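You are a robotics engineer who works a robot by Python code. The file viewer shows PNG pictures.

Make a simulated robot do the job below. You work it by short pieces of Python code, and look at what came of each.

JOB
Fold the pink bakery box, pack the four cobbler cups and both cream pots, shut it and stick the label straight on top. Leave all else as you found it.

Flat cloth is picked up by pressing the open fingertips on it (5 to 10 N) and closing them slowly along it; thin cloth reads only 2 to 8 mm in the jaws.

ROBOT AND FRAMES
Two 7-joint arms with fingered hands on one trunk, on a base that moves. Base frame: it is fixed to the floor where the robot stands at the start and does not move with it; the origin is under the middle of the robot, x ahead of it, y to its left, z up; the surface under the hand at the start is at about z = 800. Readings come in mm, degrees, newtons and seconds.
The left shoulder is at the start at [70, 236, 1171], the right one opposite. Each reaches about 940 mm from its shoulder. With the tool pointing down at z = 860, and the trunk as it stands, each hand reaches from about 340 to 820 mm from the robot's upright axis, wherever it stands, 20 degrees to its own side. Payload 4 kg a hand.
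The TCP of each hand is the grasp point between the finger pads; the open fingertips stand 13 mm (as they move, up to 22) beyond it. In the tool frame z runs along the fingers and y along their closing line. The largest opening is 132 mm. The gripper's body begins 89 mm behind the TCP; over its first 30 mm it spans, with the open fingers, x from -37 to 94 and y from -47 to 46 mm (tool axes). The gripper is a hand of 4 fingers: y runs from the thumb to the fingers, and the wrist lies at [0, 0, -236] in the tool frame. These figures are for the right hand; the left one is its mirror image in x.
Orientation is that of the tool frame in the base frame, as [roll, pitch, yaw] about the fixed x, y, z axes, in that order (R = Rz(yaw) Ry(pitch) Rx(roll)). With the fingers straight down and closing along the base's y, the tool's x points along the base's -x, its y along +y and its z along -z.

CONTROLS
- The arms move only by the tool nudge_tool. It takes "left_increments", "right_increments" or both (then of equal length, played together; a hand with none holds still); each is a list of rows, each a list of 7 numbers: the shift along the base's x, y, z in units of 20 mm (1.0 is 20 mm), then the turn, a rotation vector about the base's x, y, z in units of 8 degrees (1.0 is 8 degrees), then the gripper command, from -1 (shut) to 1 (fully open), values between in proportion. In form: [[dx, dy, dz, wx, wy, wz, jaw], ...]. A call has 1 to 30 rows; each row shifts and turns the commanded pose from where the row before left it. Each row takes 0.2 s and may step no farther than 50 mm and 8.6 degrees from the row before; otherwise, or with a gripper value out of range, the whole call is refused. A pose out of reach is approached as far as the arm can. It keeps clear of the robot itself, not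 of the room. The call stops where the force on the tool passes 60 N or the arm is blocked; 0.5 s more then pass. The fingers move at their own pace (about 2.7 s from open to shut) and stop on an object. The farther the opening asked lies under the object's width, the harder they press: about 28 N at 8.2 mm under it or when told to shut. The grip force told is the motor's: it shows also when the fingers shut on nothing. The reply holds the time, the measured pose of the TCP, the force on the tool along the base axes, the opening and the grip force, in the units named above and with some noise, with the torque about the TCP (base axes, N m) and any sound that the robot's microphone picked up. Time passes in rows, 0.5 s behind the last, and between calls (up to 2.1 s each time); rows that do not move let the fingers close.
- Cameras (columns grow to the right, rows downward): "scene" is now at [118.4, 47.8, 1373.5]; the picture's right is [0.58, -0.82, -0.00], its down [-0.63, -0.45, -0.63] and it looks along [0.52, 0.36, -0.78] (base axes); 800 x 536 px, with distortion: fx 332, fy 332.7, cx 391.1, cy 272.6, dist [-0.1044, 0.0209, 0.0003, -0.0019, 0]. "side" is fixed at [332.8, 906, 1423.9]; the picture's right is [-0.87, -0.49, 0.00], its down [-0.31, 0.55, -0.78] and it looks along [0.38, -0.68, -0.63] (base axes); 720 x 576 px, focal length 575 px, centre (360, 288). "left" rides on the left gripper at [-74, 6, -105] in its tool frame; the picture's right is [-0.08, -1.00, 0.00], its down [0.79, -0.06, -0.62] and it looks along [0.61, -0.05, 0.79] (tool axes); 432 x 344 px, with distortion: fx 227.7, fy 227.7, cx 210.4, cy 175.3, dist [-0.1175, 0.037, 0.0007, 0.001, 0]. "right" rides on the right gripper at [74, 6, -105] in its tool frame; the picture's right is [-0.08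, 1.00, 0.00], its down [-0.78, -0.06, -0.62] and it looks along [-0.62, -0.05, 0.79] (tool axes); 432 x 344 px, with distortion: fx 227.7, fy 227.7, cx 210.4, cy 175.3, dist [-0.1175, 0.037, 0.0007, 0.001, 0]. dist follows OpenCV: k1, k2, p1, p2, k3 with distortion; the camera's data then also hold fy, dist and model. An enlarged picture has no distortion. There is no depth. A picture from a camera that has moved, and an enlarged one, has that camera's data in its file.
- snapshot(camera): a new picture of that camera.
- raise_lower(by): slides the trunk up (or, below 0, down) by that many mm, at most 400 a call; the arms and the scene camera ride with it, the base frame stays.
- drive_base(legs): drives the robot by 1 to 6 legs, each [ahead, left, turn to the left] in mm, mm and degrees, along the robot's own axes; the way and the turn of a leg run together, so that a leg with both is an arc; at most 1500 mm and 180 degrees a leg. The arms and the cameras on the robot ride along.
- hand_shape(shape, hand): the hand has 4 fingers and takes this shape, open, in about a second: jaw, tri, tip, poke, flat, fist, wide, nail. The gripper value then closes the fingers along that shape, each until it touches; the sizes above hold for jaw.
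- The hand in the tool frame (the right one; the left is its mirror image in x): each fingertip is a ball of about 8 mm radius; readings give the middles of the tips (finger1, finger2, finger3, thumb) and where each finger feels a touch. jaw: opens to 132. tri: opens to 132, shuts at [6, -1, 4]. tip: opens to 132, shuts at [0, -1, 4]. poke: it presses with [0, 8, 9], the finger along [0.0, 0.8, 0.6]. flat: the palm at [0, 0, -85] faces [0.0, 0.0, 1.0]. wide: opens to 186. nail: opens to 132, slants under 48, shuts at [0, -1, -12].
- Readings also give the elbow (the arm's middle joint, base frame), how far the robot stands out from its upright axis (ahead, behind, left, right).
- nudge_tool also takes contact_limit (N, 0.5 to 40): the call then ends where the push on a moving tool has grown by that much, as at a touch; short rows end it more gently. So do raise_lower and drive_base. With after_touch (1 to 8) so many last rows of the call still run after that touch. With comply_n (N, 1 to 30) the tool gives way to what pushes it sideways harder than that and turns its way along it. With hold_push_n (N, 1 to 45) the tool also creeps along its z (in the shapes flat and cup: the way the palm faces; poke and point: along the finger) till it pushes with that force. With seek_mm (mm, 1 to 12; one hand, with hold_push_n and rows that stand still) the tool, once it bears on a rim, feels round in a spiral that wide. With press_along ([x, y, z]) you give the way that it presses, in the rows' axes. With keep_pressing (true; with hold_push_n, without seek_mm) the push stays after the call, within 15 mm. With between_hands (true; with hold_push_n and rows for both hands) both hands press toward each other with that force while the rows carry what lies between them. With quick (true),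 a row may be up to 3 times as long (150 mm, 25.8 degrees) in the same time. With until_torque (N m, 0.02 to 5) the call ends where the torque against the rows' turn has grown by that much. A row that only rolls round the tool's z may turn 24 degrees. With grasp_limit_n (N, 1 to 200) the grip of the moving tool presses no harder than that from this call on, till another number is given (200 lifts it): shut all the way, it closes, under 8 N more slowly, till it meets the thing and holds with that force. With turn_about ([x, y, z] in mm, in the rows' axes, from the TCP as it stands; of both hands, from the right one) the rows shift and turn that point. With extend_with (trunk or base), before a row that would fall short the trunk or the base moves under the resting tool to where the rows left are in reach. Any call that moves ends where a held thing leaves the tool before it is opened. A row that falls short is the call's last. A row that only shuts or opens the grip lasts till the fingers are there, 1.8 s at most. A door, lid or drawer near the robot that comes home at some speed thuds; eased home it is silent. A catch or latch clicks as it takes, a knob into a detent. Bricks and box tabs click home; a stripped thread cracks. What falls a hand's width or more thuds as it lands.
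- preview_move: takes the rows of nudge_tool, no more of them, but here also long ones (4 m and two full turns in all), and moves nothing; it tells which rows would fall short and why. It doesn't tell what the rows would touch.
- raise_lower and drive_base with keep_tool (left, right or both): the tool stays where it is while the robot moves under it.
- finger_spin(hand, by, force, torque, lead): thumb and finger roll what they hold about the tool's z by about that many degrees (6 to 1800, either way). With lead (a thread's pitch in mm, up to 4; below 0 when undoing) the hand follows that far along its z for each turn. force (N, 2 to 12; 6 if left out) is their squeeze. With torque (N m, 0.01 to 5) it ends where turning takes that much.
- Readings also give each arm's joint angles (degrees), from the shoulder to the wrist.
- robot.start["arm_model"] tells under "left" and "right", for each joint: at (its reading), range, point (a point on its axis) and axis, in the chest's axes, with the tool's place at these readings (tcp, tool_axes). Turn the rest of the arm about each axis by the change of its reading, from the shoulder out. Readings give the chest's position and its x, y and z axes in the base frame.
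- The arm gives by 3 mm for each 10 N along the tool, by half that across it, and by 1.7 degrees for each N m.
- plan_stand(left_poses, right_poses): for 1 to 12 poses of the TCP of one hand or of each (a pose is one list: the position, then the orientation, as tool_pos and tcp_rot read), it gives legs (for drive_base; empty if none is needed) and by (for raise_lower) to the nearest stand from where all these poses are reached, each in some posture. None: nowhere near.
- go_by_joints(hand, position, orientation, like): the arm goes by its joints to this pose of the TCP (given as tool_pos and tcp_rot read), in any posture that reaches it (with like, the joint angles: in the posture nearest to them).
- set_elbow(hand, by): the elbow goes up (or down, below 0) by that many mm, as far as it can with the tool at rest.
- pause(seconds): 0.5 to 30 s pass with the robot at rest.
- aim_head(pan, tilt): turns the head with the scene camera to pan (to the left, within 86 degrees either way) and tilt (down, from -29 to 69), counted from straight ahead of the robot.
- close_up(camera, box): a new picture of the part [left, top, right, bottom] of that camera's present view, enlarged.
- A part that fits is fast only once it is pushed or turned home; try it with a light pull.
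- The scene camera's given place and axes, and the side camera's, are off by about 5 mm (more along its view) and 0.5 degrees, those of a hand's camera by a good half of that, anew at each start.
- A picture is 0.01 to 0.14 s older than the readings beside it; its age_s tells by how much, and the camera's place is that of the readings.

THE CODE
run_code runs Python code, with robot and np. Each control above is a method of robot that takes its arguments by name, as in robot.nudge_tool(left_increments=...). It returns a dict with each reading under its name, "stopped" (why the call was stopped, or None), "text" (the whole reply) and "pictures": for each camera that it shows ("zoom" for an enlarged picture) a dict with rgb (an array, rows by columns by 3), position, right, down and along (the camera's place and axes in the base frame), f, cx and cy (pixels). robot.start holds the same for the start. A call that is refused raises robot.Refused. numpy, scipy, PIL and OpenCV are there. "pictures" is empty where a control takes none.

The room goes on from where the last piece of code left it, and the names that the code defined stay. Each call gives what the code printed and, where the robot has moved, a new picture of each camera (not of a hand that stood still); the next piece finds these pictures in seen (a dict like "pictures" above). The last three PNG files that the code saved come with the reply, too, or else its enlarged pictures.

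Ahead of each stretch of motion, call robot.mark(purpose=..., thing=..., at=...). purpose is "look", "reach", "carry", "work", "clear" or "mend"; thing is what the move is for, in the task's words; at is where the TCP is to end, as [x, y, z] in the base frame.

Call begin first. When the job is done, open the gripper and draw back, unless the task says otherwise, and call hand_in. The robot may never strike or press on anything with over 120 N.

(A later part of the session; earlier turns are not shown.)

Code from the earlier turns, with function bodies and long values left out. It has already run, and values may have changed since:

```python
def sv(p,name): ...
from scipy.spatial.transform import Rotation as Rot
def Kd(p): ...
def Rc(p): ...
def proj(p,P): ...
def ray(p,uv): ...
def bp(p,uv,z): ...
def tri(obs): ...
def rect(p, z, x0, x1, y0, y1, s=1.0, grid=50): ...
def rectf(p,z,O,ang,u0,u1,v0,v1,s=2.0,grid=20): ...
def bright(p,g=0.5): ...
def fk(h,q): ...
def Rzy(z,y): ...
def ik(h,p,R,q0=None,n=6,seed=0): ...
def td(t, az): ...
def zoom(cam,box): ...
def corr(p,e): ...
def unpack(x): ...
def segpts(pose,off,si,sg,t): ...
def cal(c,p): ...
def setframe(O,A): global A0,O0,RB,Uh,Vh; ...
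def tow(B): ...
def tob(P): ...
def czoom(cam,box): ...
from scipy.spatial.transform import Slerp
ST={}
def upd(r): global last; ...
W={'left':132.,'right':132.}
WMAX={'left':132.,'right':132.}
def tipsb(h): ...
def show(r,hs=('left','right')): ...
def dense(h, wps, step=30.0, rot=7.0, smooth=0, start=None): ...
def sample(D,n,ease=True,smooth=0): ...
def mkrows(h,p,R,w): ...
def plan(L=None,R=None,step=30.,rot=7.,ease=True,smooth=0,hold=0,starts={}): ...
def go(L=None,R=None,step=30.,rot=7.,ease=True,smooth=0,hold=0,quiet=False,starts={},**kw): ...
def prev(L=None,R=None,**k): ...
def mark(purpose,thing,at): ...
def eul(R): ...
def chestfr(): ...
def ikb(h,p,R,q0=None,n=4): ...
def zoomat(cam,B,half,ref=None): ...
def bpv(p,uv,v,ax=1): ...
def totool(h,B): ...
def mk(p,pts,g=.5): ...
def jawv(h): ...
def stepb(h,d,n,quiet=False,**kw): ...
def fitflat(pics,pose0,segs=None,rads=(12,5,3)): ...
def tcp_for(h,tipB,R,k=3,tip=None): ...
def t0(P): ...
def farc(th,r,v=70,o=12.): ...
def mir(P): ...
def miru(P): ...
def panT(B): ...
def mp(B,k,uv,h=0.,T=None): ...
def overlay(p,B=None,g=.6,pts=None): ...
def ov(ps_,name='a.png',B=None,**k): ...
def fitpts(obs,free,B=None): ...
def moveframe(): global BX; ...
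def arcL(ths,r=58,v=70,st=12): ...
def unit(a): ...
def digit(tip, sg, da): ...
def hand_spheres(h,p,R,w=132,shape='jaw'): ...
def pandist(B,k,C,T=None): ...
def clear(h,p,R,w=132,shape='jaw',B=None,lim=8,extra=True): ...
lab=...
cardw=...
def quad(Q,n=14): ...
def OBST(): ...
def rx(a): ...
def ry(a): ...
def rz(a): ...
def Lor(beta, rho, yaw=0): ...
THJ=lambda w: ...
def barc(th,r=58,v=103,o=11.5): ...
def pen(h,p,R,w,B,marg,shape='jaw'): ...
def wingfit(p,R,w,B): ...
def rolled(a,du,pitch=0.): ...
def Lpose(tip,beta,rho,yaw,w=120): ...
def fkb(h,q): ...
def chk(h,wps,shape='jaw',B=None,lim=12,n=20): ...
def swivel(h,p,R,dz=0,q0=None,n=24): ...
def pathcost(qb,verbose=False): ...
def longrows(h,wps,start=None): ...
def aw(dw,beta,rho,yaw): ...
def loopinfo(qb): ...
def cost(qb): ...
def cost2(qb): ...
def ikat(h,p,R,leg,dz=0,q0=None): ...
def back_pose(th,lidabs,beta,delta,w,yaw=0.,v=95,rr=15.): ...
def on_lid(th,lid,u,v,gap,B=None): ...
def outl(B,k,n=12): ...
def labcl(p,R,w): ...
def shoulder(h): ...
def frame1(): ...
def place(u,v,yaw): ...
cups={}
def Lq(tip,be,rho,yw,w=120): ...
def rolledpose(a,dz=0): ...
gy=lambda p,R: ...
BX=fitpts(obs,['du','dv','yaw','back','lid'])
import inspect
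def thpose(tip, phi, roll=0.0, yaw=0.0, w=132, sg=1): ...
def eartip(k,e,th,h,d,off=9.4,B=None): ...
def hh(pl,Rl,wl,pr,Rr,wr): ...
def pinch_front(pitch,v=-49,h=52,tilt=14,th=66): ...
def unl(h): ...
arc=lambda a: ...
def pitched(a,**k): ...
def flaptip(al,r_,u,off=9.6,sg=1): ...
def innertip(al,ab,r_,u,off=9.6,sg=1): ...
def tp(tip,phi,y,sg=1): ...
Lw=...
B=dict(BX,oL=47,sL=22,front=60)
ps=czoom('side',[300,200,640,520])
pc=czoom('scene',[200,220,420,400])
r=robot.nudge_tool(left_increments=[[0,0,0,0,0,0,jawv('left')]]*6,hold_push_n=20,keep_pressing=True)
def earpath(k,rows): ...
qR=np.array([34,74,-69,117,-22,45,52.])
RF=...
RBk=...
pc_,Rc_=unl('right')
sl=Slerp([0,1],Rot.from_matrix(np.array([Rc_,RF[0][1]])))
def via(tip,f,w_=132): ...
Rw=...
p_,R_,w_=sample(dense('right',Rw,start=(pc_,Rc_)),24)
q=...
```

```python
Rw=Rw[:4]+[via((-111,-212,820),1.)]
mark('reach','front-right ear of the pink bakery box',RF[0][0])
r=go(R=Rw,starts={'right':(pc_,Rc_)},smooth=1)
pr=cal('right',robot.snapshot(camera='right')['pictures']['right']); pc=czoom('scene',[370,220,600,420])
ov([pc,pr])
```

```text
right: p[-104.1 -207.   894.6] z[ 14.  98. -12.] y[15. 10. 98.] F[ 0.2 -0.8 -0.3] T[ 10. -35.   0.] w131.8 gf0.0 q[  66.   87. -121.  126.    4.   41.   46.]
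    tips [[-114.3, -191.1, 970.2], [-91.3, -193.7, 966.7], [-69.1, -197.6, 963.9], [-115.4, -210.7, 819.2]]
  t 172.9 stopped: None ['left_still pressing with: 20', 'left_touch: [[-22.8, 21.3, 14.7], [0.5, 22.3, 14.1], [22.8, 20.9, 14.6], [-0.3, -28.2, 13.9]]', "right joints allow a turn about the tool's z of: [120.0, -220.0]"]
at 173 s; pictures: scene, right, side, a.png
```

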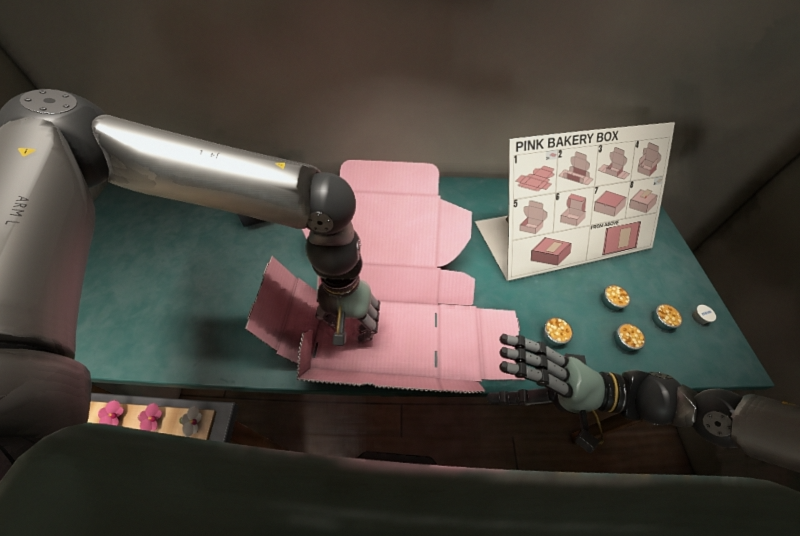

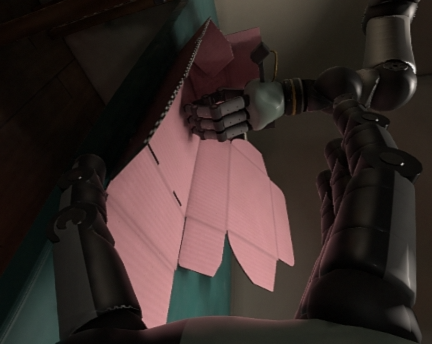

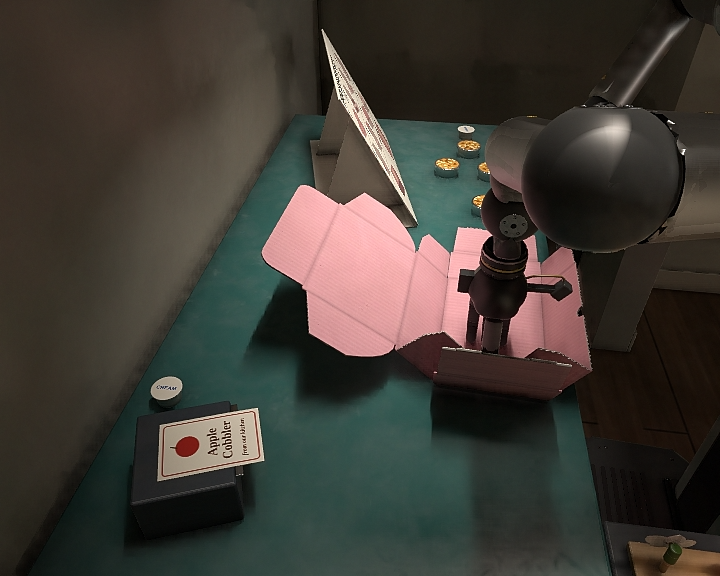

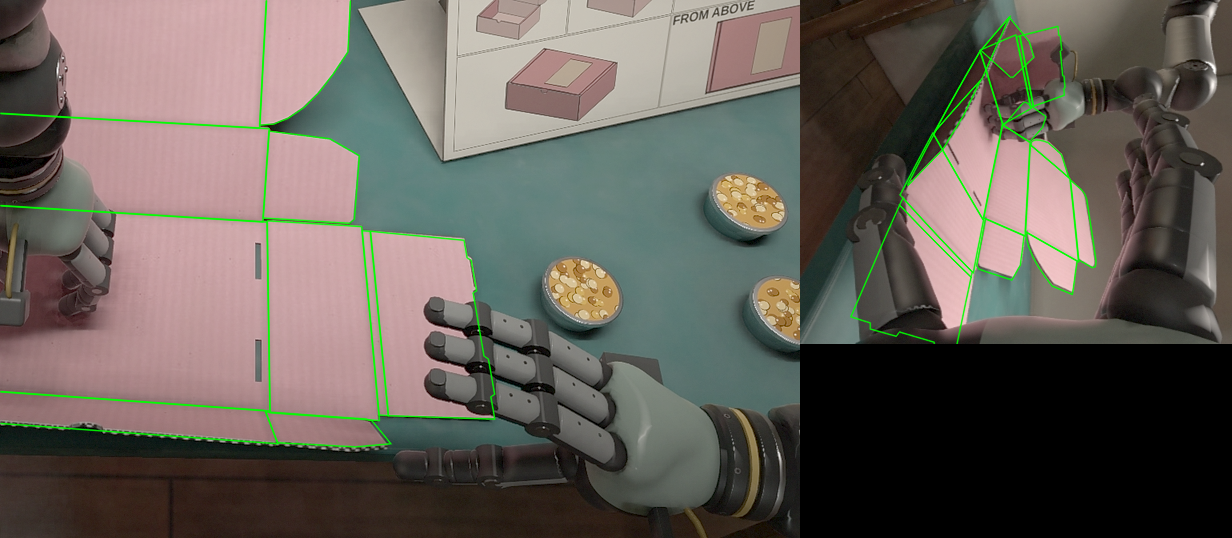

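```python
mark('work','front-right ear of the pink bakery box',RF[-1][0])
r=go(R=RF,step=14,hold=1)
pr=cal('right',robot.snapshot(camera='right')['pictures']['right']); pc=czoom('scene',[340,270,520,410])
ov([pc,pr],B=dict(BX,eFR=170,front=57))
Rw=[RF[6],RF[5],RF[4]]+[(*thpose(t,8,ro,ya,sg=-1),132) for t,ro,ya in [((-20,-168,841),0,0),((70,-214,832),6,-4),((126,-215,818),12,-6)]]+[(*RBk[0],15)]
prev(R=Rw,step=22)
```

```text
right: p[-60.8 -54.4 900.2] z[-13.  98. -14.] y[11. 16. 98.] F[ 2.5 -1.   2.9] T[-100. -178.   40.] w130.3 gf0.1 q[  72.   57. -117.  120.    3.   31.   57.]
    tips [[-75.4, -40.5, 975.5], [-52.5, -36.8, 972.0], [-30.0, -34.6, 969.3], [-69.6, -61.8, 828.0]]
  t 177.2 stopped: None ['left_still pressing with: 20', 'left_touch: [[-24.1, 21.5, 13.7], [-0.7, 20.3, 13.7], [21.8, 22.4, 14.5], [-0.7, -25.9, 14.5]]', 'right_touch: [-, -, -, [5.6, -82.2, 10.7]]', "right joints allow a turn about the tool's z of: [120.0, -230.0]"]
every row is in reach
right fingertips at the last pose, as now bent (base frame): [[593.0, 92.0, 954.0], [614.0, 102.0, 958.0], [634.0, 112.0, 963.0], [649.0, 95.0, 815.0]]
at 177 s; pictures: scene, right, side, a.png
```

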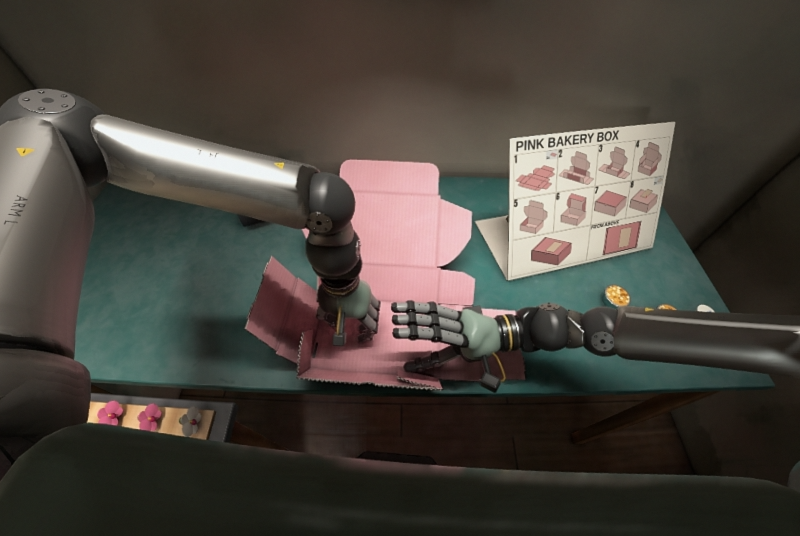

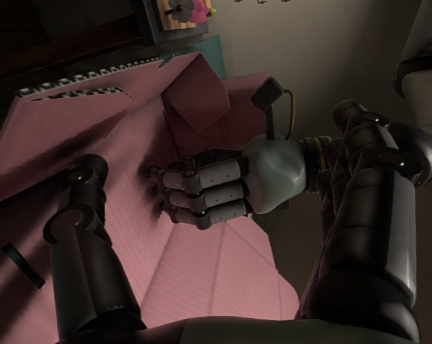

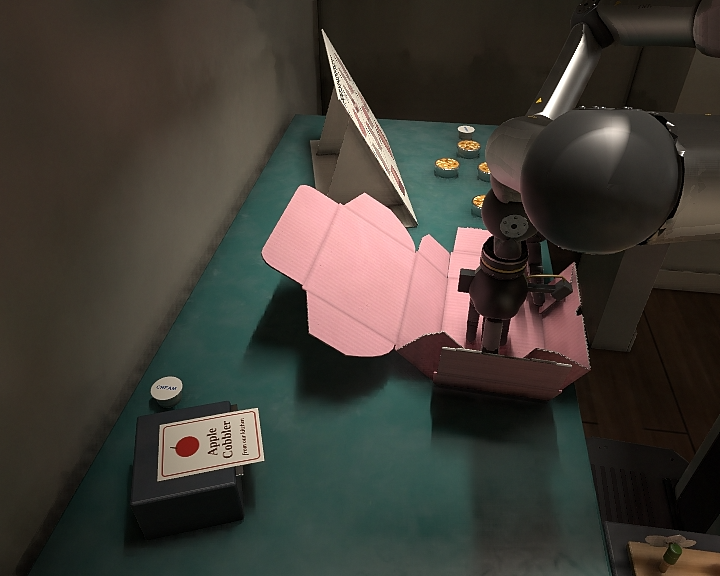

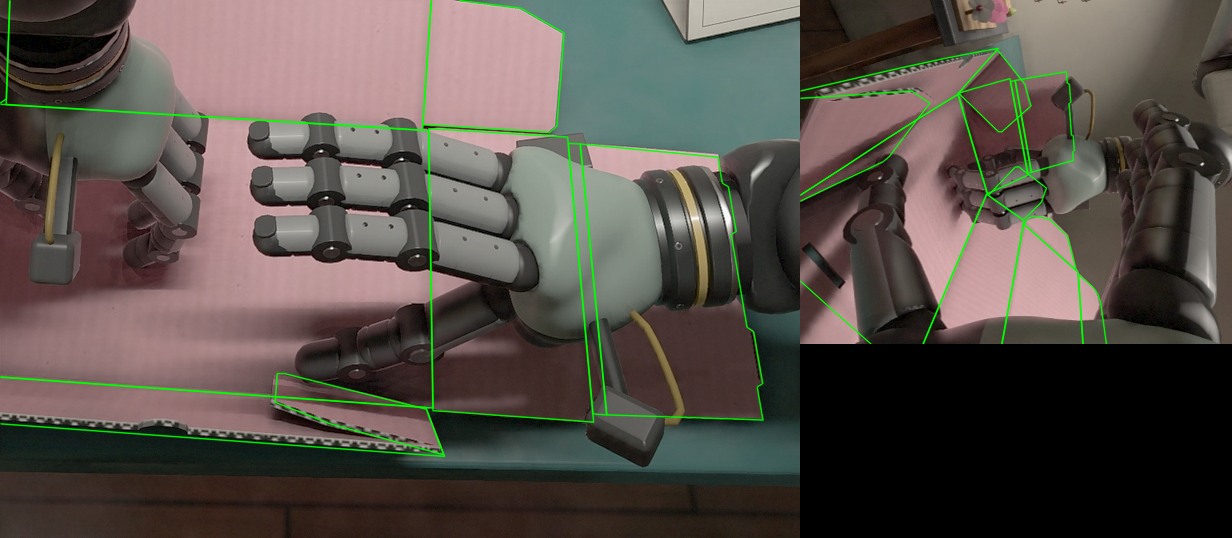

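```python
BX.update(front=59.,eFR=88.)
mark('reach','back-right ear of the pink bakery box',RBk[0][0])
r=go(R=Rw,step=22,smooth=1)
mark('work','back-right ear of the pink bakery box',RBk[-1][0])
tip,_=eartip('eBR',171,47,15,60,13); RBk[-1]=(*thpose(tip,8,0,8,sg=-1),132)
r=go(R=RBk[1:],step=14,hold=1)
pr=cal('right',robot.snapshot(camera='right')['pictures']['right']); pc=czoom('scene',[340,230,520,400]); ps=czoom('side',[300,160,640,440])
ov([pc,pr],B=dict(BX,eBR=170,back=47)); ov([ps],name='b.png',B=dict(BX,eBR=170,back=47))
```

```text
right: p[ 106.9 -175.2  888.3] z[-10.  99. -13.] y[-21.  11.  97.] F[-0.3 -0.4  0.5] T[ -6.  13. -20.] w131.8 gf0.1 q[  73.   54. -110.   86.    3.   61.   47.]
    tips [[68.5, -165.2, 955.4], [91.2, -161.1, 959.7], [113.3, -158.6, 964.4], [122.5, -179.6, 814.6]]
  t 180.9 stopped: None ['left_still pressing with: 20', 'left_touch: [[-23.2, 21.9, 13.7], [-1.3, 22.3, 14.5], [22.0, 21.7, 14.5], [-0.8, -26.4, 14.0]]', "right joints allow a turn about the tool's z of: [170.0, -250.0]"]
right: p[ 72.4 -56.2 900.3] z[ 14.  98. -14.] y[ 2. 14. 99.] F[-0.6  0.9  0.7] T[28. 22. 30.] w131.4 gf0.0 q[  69.   53. -109.  109.   10.   25.   60.]
    tips [[52.1, -38.0, 973.3], [75.5, -40.1, 972.9], [97.9, -43.7, 973.2], [71.4, -62.4, 824.8]]
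  t 184.6 stopped: None ['left_still pressing with: 20', 'left_touch: [[-24.2, 23.0, 14.6], [-1.5, 23.6, 14.7], [22.0, 22.8, 13.9], [-1.5, -26.2, 13.7]]', 'right_touch: [-, -, -, [-5.7, -84.3, 11.6]]', "right joints allow a turn about the tool's z of: [120.0, -240.0]"]
at 185 s; pictures: scene, right, side, a.png, b.png
```

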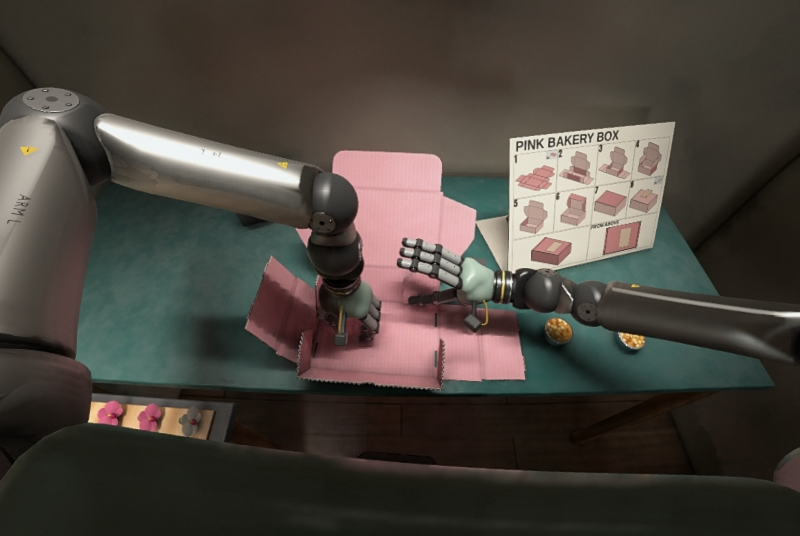

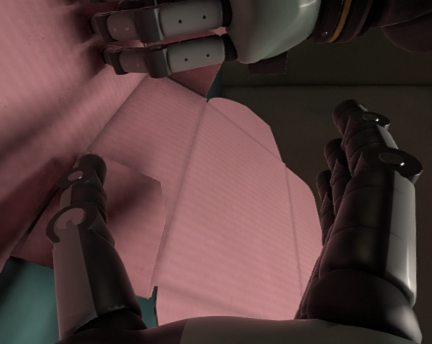

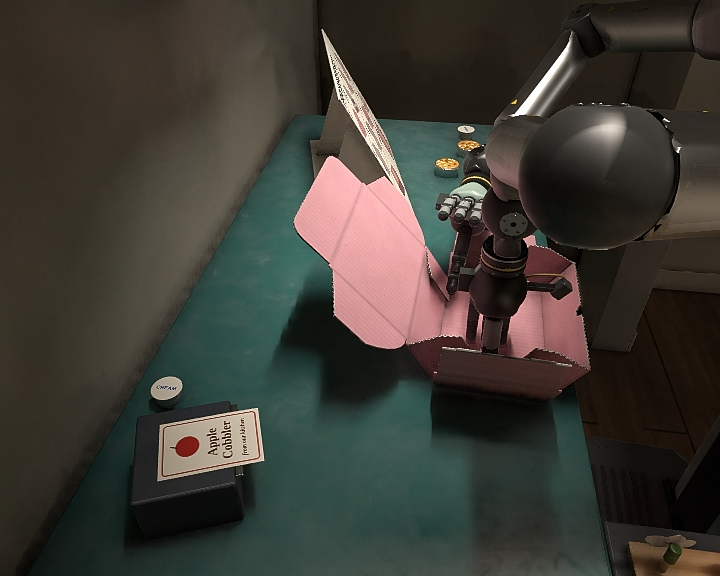

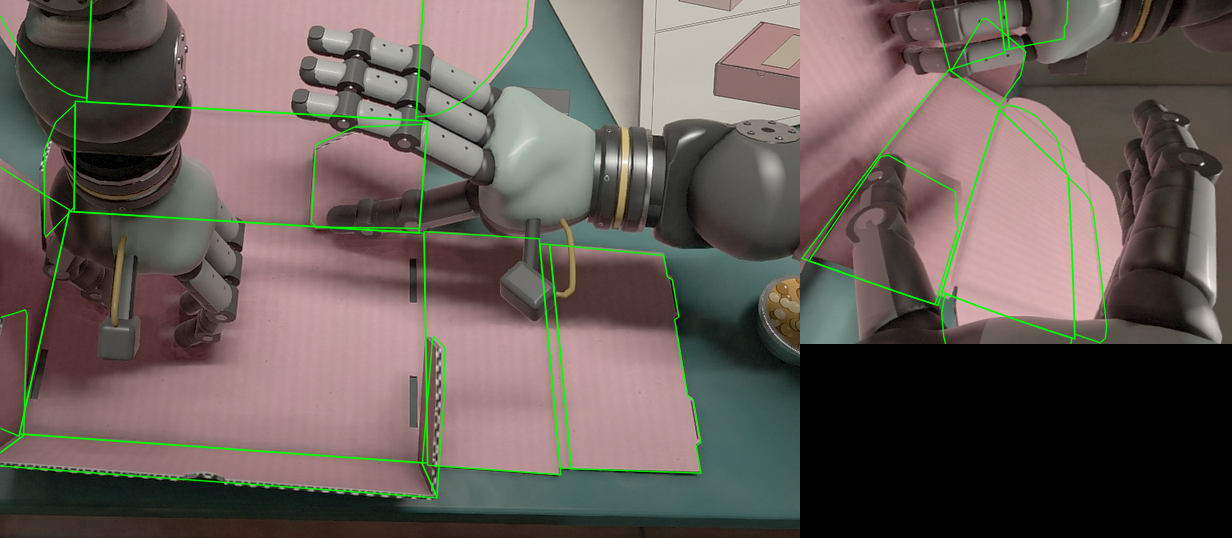

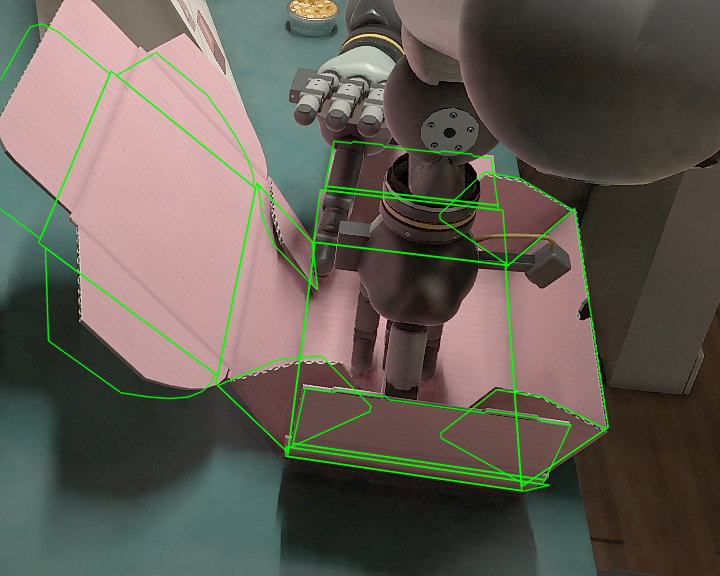

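```python
obs=[(ps,(80,320),'wL',(281,180.7)),(ps,(141,380),'wL',(224,180.7)),(ps,(183,33),'wR',(281,-180.7)),(ps,(229,376),'back',(157,119.5)),(pc,(314,146),'eBR',(139,-194.6)),(pr,(161,181),'eBR',(139,-194.6)),(ps,(272,178),'back',(157,-119.5)),(ps,(607,430),'front',(-157,119.5)),(pc,(437,497),'front',(-157,-119.5)),(ps,(575,210),'front',(-157,-119.5)),(pc,(428,338),'eFR',(-84,-194.6)),(ps,(440,217),'eFR',(-84,-194.6))]
Bq=fitpts(obs,['lid','back','eBR','front','eFR'],B=dict(BX,back=53,eBR=166))
BX.update(back=Bq['back'],lid=Bq['lid'],front=Bq['front'],eFR=Bq['eFR'],eBR=86.)
def Rv(phi,roll,yaw): return rz(yaw)@rx(-phi)@ry(roll)@Rzy([0,1,0],[1,0,0])
print(Rv(14,3,7).round(2))
R_end=Rv(14,0,0); tipE=np.array([-32,-180,838.])
sl=Slerp([0,1],Rot.from_matrix(np.array([thpose([0,0,0],9,0,0,sg=-1)[1],R_end])))
Rw=[RBk[6],RBk[5],RBk[4],via((22,-168,850),.1),via((-15,-182,846),.5),via(tipE,1.)]
p_,R_,w_=sample(dense('right',Rw),24); q=ST['right']['q']
for i in range(6,25,2):
    e,q=ikb('right',p_[i],R_[i].as_matrix(),q,1)
    print(p_[i].round(0),q.round(0),clear('right',p_[i],R_[i].as_matrix(),w_[i],lim=14))
prev(R=Rw,step=24)
print({k:tob(v).round(0) for k,v in cups.items()})
```

```text
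{'lid': -9.0, 'back': 55.7, 'eBR': 167.5, 'front': 58.3, 'eFR': 90.3} res [0.5 2.7 1.8 1.  4.7 2.4 3.6 2.2 1.2 1.2 1.4 1.4]
[[ 0.   1.  -0.1]
 [ 0.2  0.1  1. ]
 [ 1.  -0.1 -0.2]]
[  35. -144.  925.] [ 52.  66. -81. 111. -15.  41.  53.] []
[  34. -162.  922.] [ 33.  65. -55. 110. -31.  41.  56.] []
[  36. -166.  915.] [ 31.  64. -53. 109. -33.  40.  64.] []
[  37. -171.  908.] [ 31.  64. -53. 108. -34.  41.  73.] []
[  38. -175.  901.] [ 31.  64. -52. 107. -35.  41.  82.] []
[  40. -177.  889.] [ 30.  63. -52. 105. -36.  41.  90.] []
[  41. -179.  876.] [ 30.  62. -52. 103. -38.  41.  97.] []
[  42. -181.  862.] [ 30.  61. -52. 101. -40.  41. 105.] []
[  43. -183.  849.] [ 29.  59. -52.  99. -42.  41. 112.] []
[  44. -184.  839.] [ 29.  58. -52.  97. -44.  41. 117.] ['table:f-23d 8']
every row is in reach
right fingertips at the last pose, as now bent (base frame): [[644.0, 101.0, 862.0], [646.0, 96.0, 839.0], [648.0, 90.0, 817.0], [505.0, 48.0, 839.0]]
{'cup1': array([  23., -355.,  826.]), 'cup2': array([ 114., -513.,  823.]), 'cup3': array([  18., -512.,  822.]), 'cup4': array([  71., -615.,  824.]), 'cream1': array([  81., -709.,  823.]), 'cream2': array([437., 224., 823.])}
at 185 s; pictures: scene, side
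```

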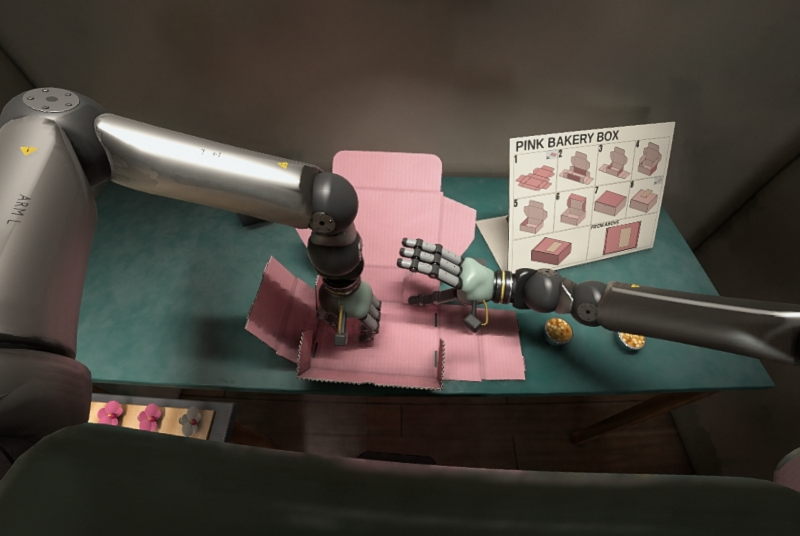

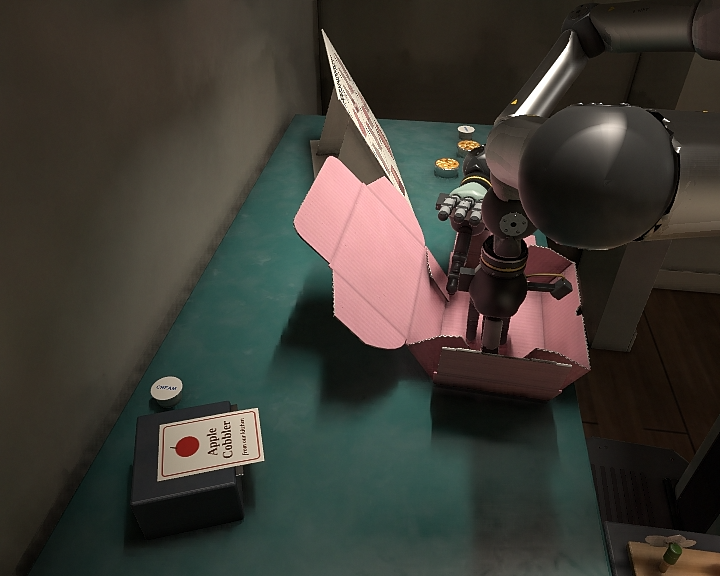

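```python
def cuppts():
    o={}
    for k,v in cups.items():
        c_=tob(v); r_=28 if k.startswith('cup') else 22; a=np.linspace(0,2*np.pi,16,endpoint=False)
        o[k]=np.vstack([np.c_[c_[0]+q*np.cos(a),c_[1]+q*np.sin(a),np.full(16,826.)] for q in (r_,r_/2)])
    return o
def OBST(): return {'label':tob(quad(lab)),'card':tob(quad(cardw,30)),**cuppts()}
R_end=Rv(16,0,0)
sl=Slerp([0,1],Rot.from_matrix(np.array([thpose([0,0,0],9,0,0,sg=-1)[1],R_end])))
Rw=[RBk[6],RBk[5],RBk[4],via((22,-160,852),.1),via((-20,-160,853),.5),via((-44,-154,850),1.)]
p_,R_,w_=sample(dense('right',Rw),24); q=ST['right']['q']
for i in range(6,25,2): print(p_[i].round(0),clear('right',p_[i],R_[i].as_matrix(),w_[i],lim=14))
print(clear('right',p_[-1],R_end,186,lim=14))
```

```text
[  35. -139.  926.] ['eBR:thd 12o']
[  34. -152.  924.] []
[  34. -152.  919.] []
[  34. -153.  913.] []
[  34. -153.  908.] []
[  33. -154.  897.] []
[  33. -155.  885.] []
[  33. -156.  873.] []
[  32. -157.  860.] ['cup1:palm 24']
[  32. -158.  851.] ['cup1:palm 16']
['wR:f+23d 5i', 'cup1:palm 16']
at 185 s; pictures: none, as the robot has not moved
```

```python
Rw[-1]=via((-46,-152,847),1.)
mark('reach','front and back walls of the pink bakery box',Rw[-1][0])
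r=go(R=Rw,step=24,smooth=1,quiet=True)
r=robot.hand_shape(shape='wide',hand='right'); WMAX['right']=186.; W['right']=186.; show(r,['right']); print(r['right_fingertips'])
pr=cal('right',robot.snapshot(camera='right')['pictures']['right']); pc=czoom('scene',[390,230,570,400]); ps=czoom('side',[380,160,640,380])
ov([pc,pr],pts=tipsb('right')); ov([ps],name='b.png',pts=tipsb('right'))
```

```text
right: p[  32.2 -156.3  848.9] z[  0.  96. -27.] y[100.  -0.   0.] F[-0.7  0.   0.3] T[-48.  16. -10.] w183.8 gf0.0 q[  67.   64. -106.  106.   -8.   39.  137.]
    tips [[133.9, -161.4, 874.7], [135.1, -168.5, 852.1], [134.5, -175.5, 829.7], [-69.5, -170.9, 853.0]]
  t 189.9 stopped: None ['left_still pressing with: 20', 'left_touch: [[-23.0, 20.2, 13.1], [-0.3, 18.6, 13.1], [23.2, 17.7, 13.3], [-1.3, -18.8, 12.1]]']
[[23.5, 101.7, -11.8], [-0.2, 102.9, -12.4], [-23.7, 102.3, -13.0], [-0.1, -101.7, -15.3]]
at 190 s; pictures: scene, right, side, a.png, b.png
```

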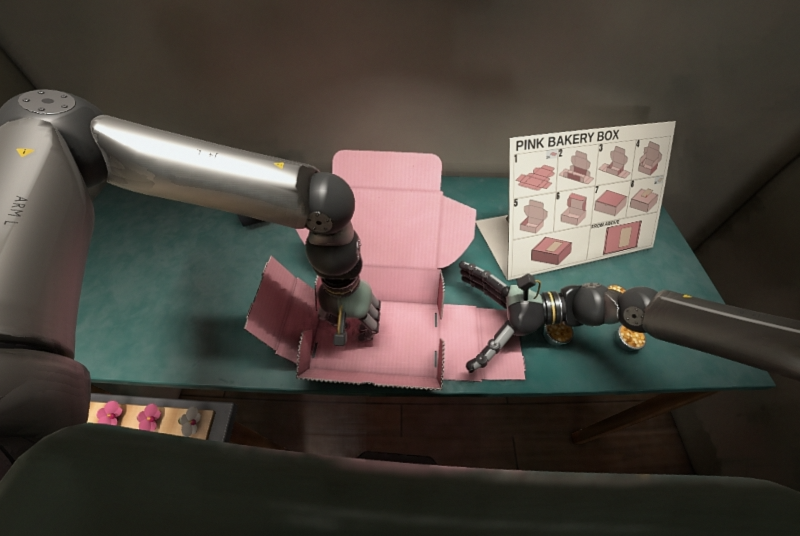

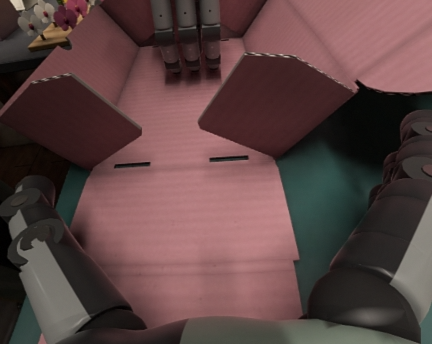

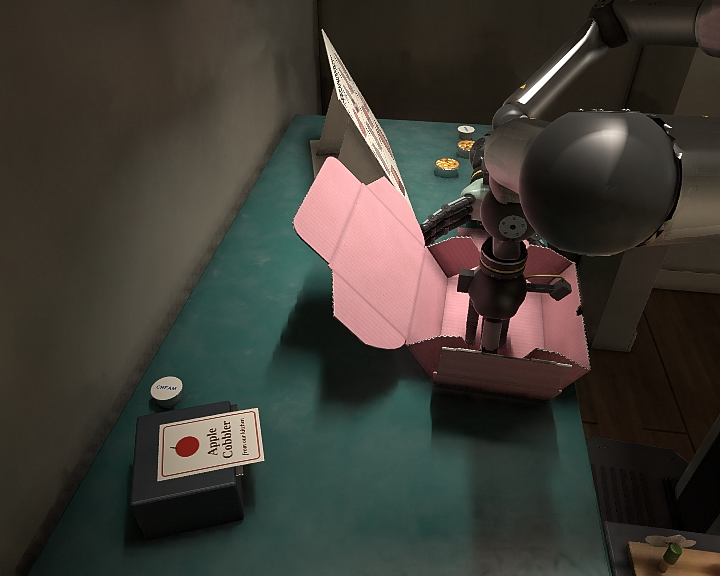

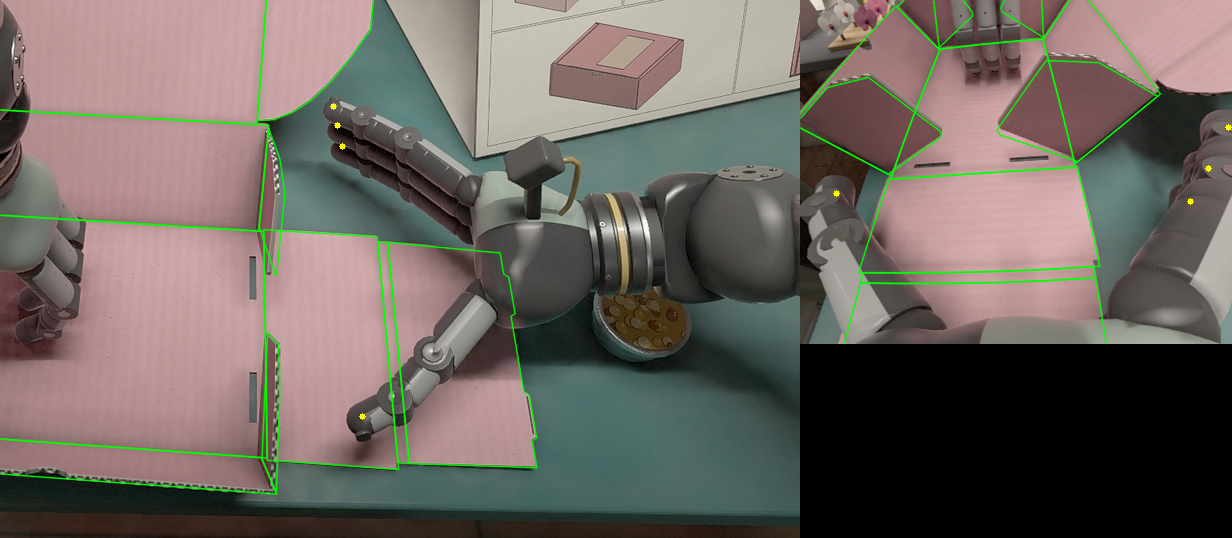

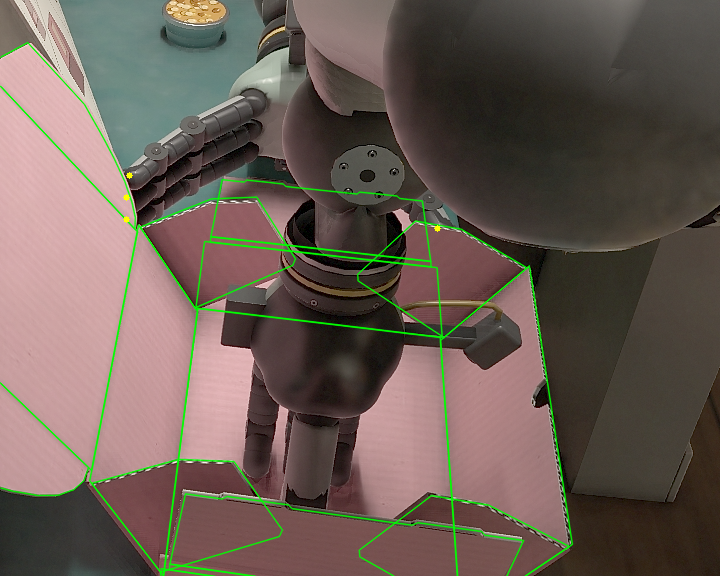

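```python
s=ST['right']
def toolbp(p,uv,x):
    o=tob(p['position']); d=RB.T@np.ravel(ray(p,np.array(uv,float))); ol=s['R'].T@(o-s['p']); dl=s['R'].T@d
    return ol+dl*(x-ol[0])/dl[0]
F_=np.array([toolbp(pc,uv,x) for uv,x in [((333,106),23),((362,116),33),((408,139),34)]]); T_=np.array([toolbp(pc,uv,x) for uv,x in [((362,416),0),((396,398),11),((432,353),12)]])
print(F_.round(1),T_.round(1))
obs=[(pr,(357,90),'back',(157,-119.5)),(pr,(199,122),'eBR',(84,-194.6)),(pr,(245,54),'eBR',(139,-194.6)),(pr,(142,131),'eFR',(-84,-194.6)),(pr,(36,80),'eFR',(-139,-194.6)),(pr,(114,167),'base',(-58.5,-116.5,1.35)),(pr,(150,164),'base',(-25.5,-116.5,1.35)),(pr,(210,159),'base',(25.5,-116.5,1.35)),(pr,(248,158),'base',(58.5,-116.5,1.35)),(pr,(299,261),'oR',(80.3,-201.3,1.35)),
(pc,(268,123),'back',(157,-119.5)),(pc,(277,493),'front',(-157,-119.5)),(pc,(252,257),'base',(58.5,-116.5,1.35)),(pc,(252,422),'base',(-58.5,-116.5,1.35)),(pc,(536,467),'iR',(-73.3,-284)),(pc,(501,253),'iR',(73.3,-284)),(pc,(268,273),'eBR',(84,-194.6)),(pc,(268,335),'eFR',(-84,-194.6)),
(ps,(137,227),'back',(157,-119.5)),(ps,(529,267),'front',(-157,-119.5)),(ps,(571,546),'front',(-157,119.5)),(ps,(91,484),'back',(157,119.5))]
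Bq=fitpts(obs,['du','dv','yaw','back','front','eBR','eFR'],B=BX)
Bh=fitpts(obs[:10],['du','dv','yaw','back','front'],B=Bq)
```

```text
[[ 23.  102.5 -11.7]
 [ 33.   84.2 -30.2]
 [ 34.   61.9 -56.7]] [[   0.  -101.3  -14.9]
 [  11.   -95.8  -34.6]
 [  12.   -70.7  -56.4]]
{'du': -0.3, 'dv': 2.0, 'yaw': 0.1, 'back': 55.2, 'front': 58.3, 'eBR': 88.9, 'eFR': 88.1} res [ 2.   2.8  0.2  2.  20.9  1.6  1.7  2.5  1.2  0.5  2.2  2.4  1.3  0.7  1.9  3.4  1.   1.5  0.2  0.4  1.5  1.3]
{'du': -0.9, 'dv': 3.0, 'yaw': 0.4, 'back': 55.2, 'front': 49.7} res [ 0.6  2.3  0.7 11.1  5.5  1.   1.   1.6  0.6  1.3]
at 190 s; pictures: none, as the robot has not moved
```

```python
BX.update(du=-.4,dv=2.2,yaw=.15,back=55.2,front=58.3,eBR=88.9,eFR=88.1); moveframe()
src=inspect.getsource(hand_spheres).replace('[-25,12,42]','[-25,12,30]'); exec(src)
def fm(w): return np.array([0,np.interp(w,[132,186],[74,102.6]),np.interp(w,[132,160,186],[5,-2,-12.4])])
def Vp(M,phi,roll,yaw,w): R=Rv(phi,roll,yaw); return (np.array(M,float)-R@fm(w),R,w)
VP=[Vp((141,-146,841),15,0,3,186),Vp((146,-117,836),14,0,5,186),Vp((101,-118,836),14,-3,5,186),Vp((100,-118,836),14,-3,-1,186)]
for (p,R,w_),th in zip(VP,(55,55,84,85)):
    print(p.round(0),(p+R@[0,-101.7,-15.3]).round(0),ikb('right',p,R,ST['right']['q'],1)[1].round(0),clear('right',p,R,w_,B=dict(BX,back=th),lim=9))
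B=dict(BX,back=88); print('left hand vs upright back',clear('left',ST['left']['p'],ST['left']['R'],20,B=dict(B,front=88),lim=14))
prev(R=VP,step=14)
```

```text
[  38. -139.  838.] [ -63. -159.  842.] [ 41.  57. -69.  99. -35.  38. 124.] ['wR:f+23d 2o', 'cup1:wrist 26']
[  43. -114.  833.] [ -57. -138.  837.] [ 40.  51. -66.  96. -39.  38. 121.] ['back:f+23d 4o', 'lid:f+23d 7o', 'eFR:thd 4o', 'eBR:f+23d 5o', 'wR:f+23t -4o', 'iR:palm 5i', 'table:f-23d 6', 'cup1:wrist 19']
[  -2. -116.  828.] [-102. -141.  826.] [ 44.  58. -79. 104. -26.  37. 122.] ['back:f+23d -2o', 'eBR:f+23d -2o', 'oR:f-23t 9i', 'iR:palm -1i', 'table:palm 2', 'cup1:wrist 12']
[  -2. -105.  828.] [-104. -120.  826.] [ 39.  59. -77. 109. -20.  30. 125.] ['front:thd -4o', 'back:f+23d -3o', 'eFR:thd -4o', 'eBR:f+23d -3o', 'oR:f-23t 8i', 'iR:palm -1i', 'table:palm 2', 'cup1:wrist 13']
left hand vs upright back ['base:thd 1i', 'eBL:thp 5i', 'table:thd 4']
every row is in reach
right fingertips at the last pose, as now bent (base frame): [[603.0, 155.0, 859.0], [606.0, 150.0, 837.0], [609.0, 145.0, 814.0], [414.0, 84.0, 827.0]]
at 190 s; pictures: scene, side
```

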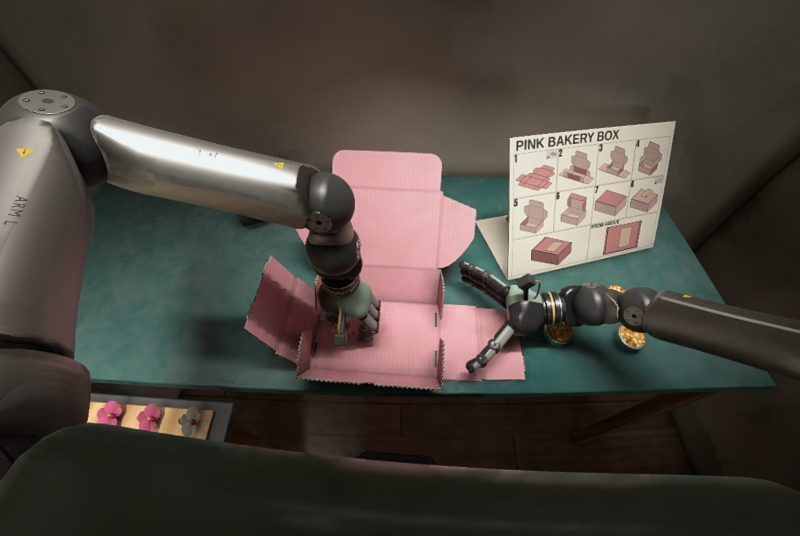

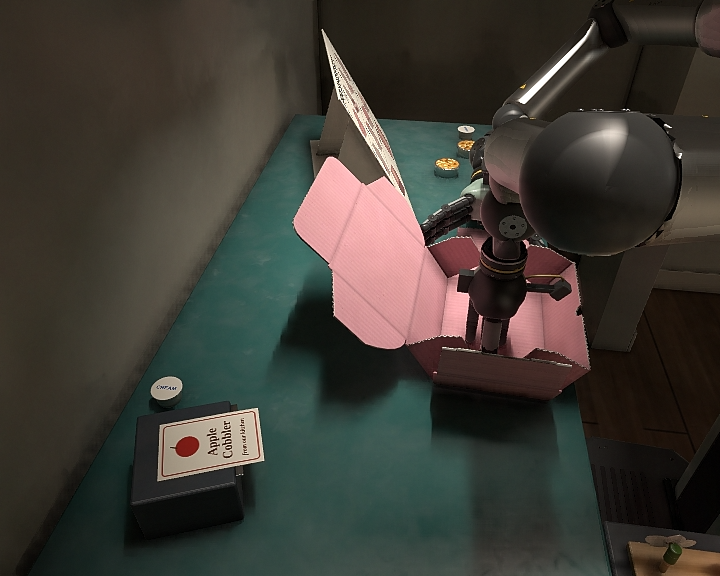

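```python
VP=[Vp((142,-148,840),16,0,3,186),Vp((147,-119,835),16,0,5,186),Vp((101,-119,836),17,-3,5,186),Vp((100,-119,836),17,-3,-1.5,186)]
for (p,R,w_),th in zip(VP,(55,55,84,85)): print(clear('right',p,R,w_,B=dict(BX,back=th),lim=7))
mark('work','front and back walls of the pink bakery box',VP[-1][0])
r=go(R=VP,step=12,rot=3,hold=2); print(r['right_fingertips'])
pr=cal('right',robot.snapshot(camera='right')['pictures']['right']); pc=czoom('scene',[350,230,530,400]); ps=czoom('side',[380,160,640,420])
B=dict(BX,back=85,lid=-5,front=61)
ov([pc,pr],B=B); ov([ps],name='b.png',B=B)
```

```text
['wR:f+23d 3o', 'cup1:palm 28']
['back:f+23d 6o', 'eFR:thd 6o', 'eBR:f+23d 7o', 'wR:f+23t -3o', 'table:f-23d 5', 'cup1:wrist 25']
['back:f+23d -2o', 'eBR:f+23d -2o', 'iR:palm 6i', 'table:f-23d 7', 'cup1:wrist 23']
['front:thd -5o', 'back:f+23d -3o', 'eFR:thd -5o', 'eBR:f+23d -3o', 'iR:palm 6i', 'table:f-23d 7', 'cup1:wrist 24']
right: p[  -3.5 -106.6  827.6] z[  2.  96. -29.] y[100.  -1.   5.] F[ 0.4 -0.4  0.4] T[ 28.  54. -70.] w184.5 gf0.1 q[  62.   60. -108.  111.   -4.   28.  133.]
    tips [[99.2, -114.2, 858.6], [97.5, -120.1, 836.2], [99.3, -126.9, 813.6], [-105.7, -121.5, 828.0]]
  t 193.1 stopped: None ['left_mean force: [0.63, -2.53, 19.95]', 'left_still pressing with: 20', 'left_touch: [[-23.2, 19.7, 12.7], [-1.1, 19.8, 13.5], [22.2, 19.5, 12.6], [-0.7, -20.3, 12.9]]', 'right_mean force: [0.94, -0.02, -0.09]', 'right_touch: [[25.3, 90.3, -20.3], -, -, -]', "right joints allow a turn about the tool's z of: [40.0, -310.0]"]
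[[23.0, 104.2, -13.9], [0.0, 101.5, -13.1], [-23.7, 102.3, -13.0], [0.4, -101.9, -16.7]]
at 193 s; pictures: scene, right, side, a.png, b.png
```

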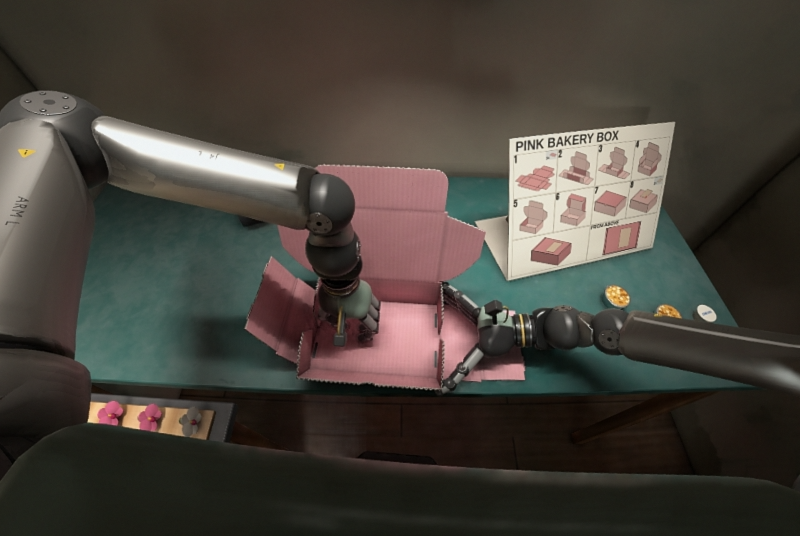

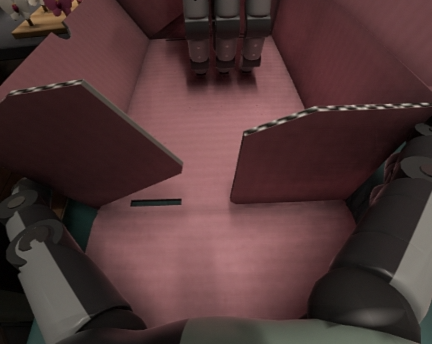

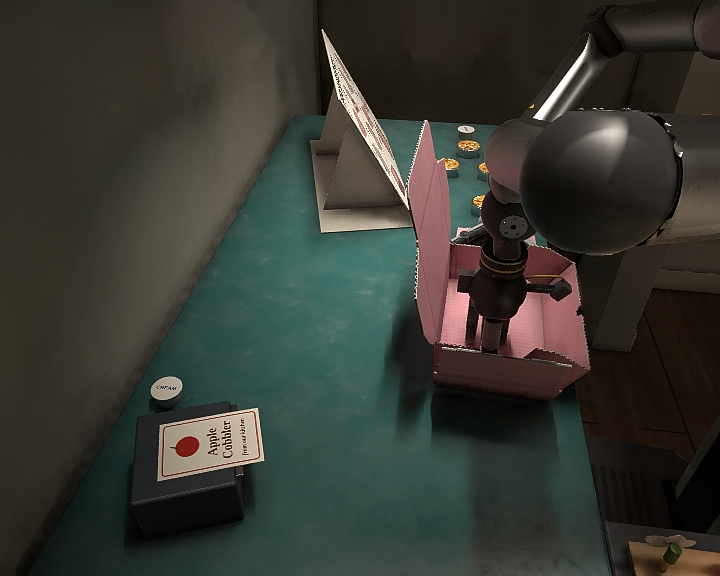

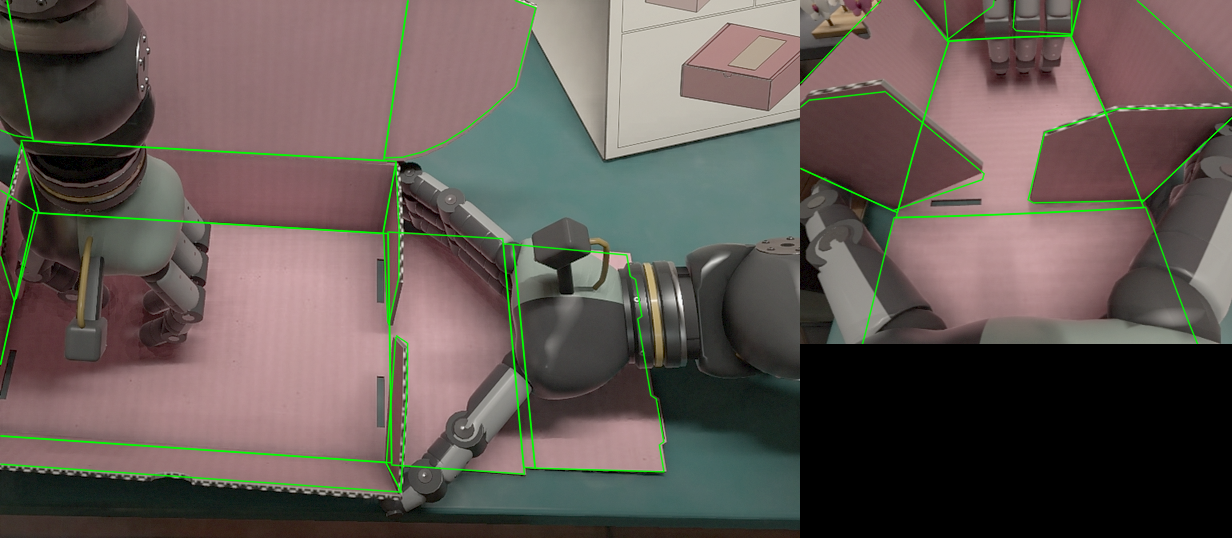

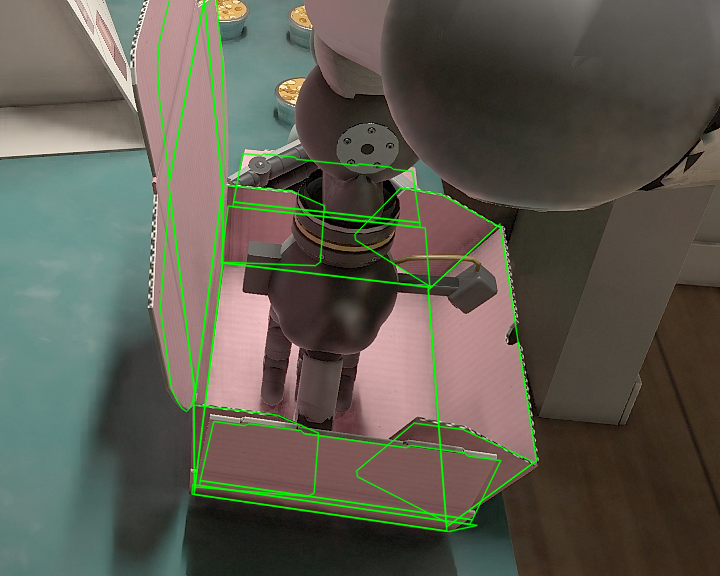

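```python
VP2=[Vp((99.5,-119,836),17,-2.5,-3.2,184),Vp((95.5,-118.5,836),17,0,-2.5,173)]
r=go(R=VP2,step=4,rot=1.5,hold=3,grasp_limit_n=10); print(r['right_fingertips'])
pr=cal('right',robot.snapshot(camera='right')['pictures']['right']); pc=czoom('scene',[350,230,530,400]); ps=czoom('side',[380,160,640,420])
B=dict(BX,back=88,lid=-9,front=86)
ov([pc,pr],B=B); ov([ps],name='b.png',B=B)
```

```text
right: p[  -0.7 -107.2  833.3] z[  4.  96. -29.] y[100.  -4.   1.] F[ 0.6 -2.1 -0.5] T[ 70. -13.  50.] w169.7 gf3.4 q[  62.   61. -107.  112.   -4.   27.  136.]
    tips [[88.6, -108.6, 857.5], [89.4, -115.8, 835.4], [88.0, -121.3, 813.3], [-93.8, -111.4, 835.4]]
  t 195.2 stopped: None ['left_mean force: [0.59, -2.0, 19.42]', 'left_still pressing with: 20', 'left_touch: [[-23.4, 20.1, 14.0], [-1.3, 18.6, 13.0], [21.6, 18.8, 13.7], [-1.6, -20.7, 13.0]]', 'right_mean force: [0.36, -1.12, -1.26]', 'right_touch: [[22.9, 80.4, -16.4], [-0.4, 81.0, -9.2], -, [1.0, -83.2, -13.2]]', "right joints allow a turn about the tool's z of: [40.0, -320.0]"]
[[23.2, 89.4, -5.0], [-0.1, 90.3, -5.4], [-22.8, 89.0, -4.3], [0.3, -92.9, -8.2]]
at 195 s; pictures: scene, right, side, a.png, b.png
```

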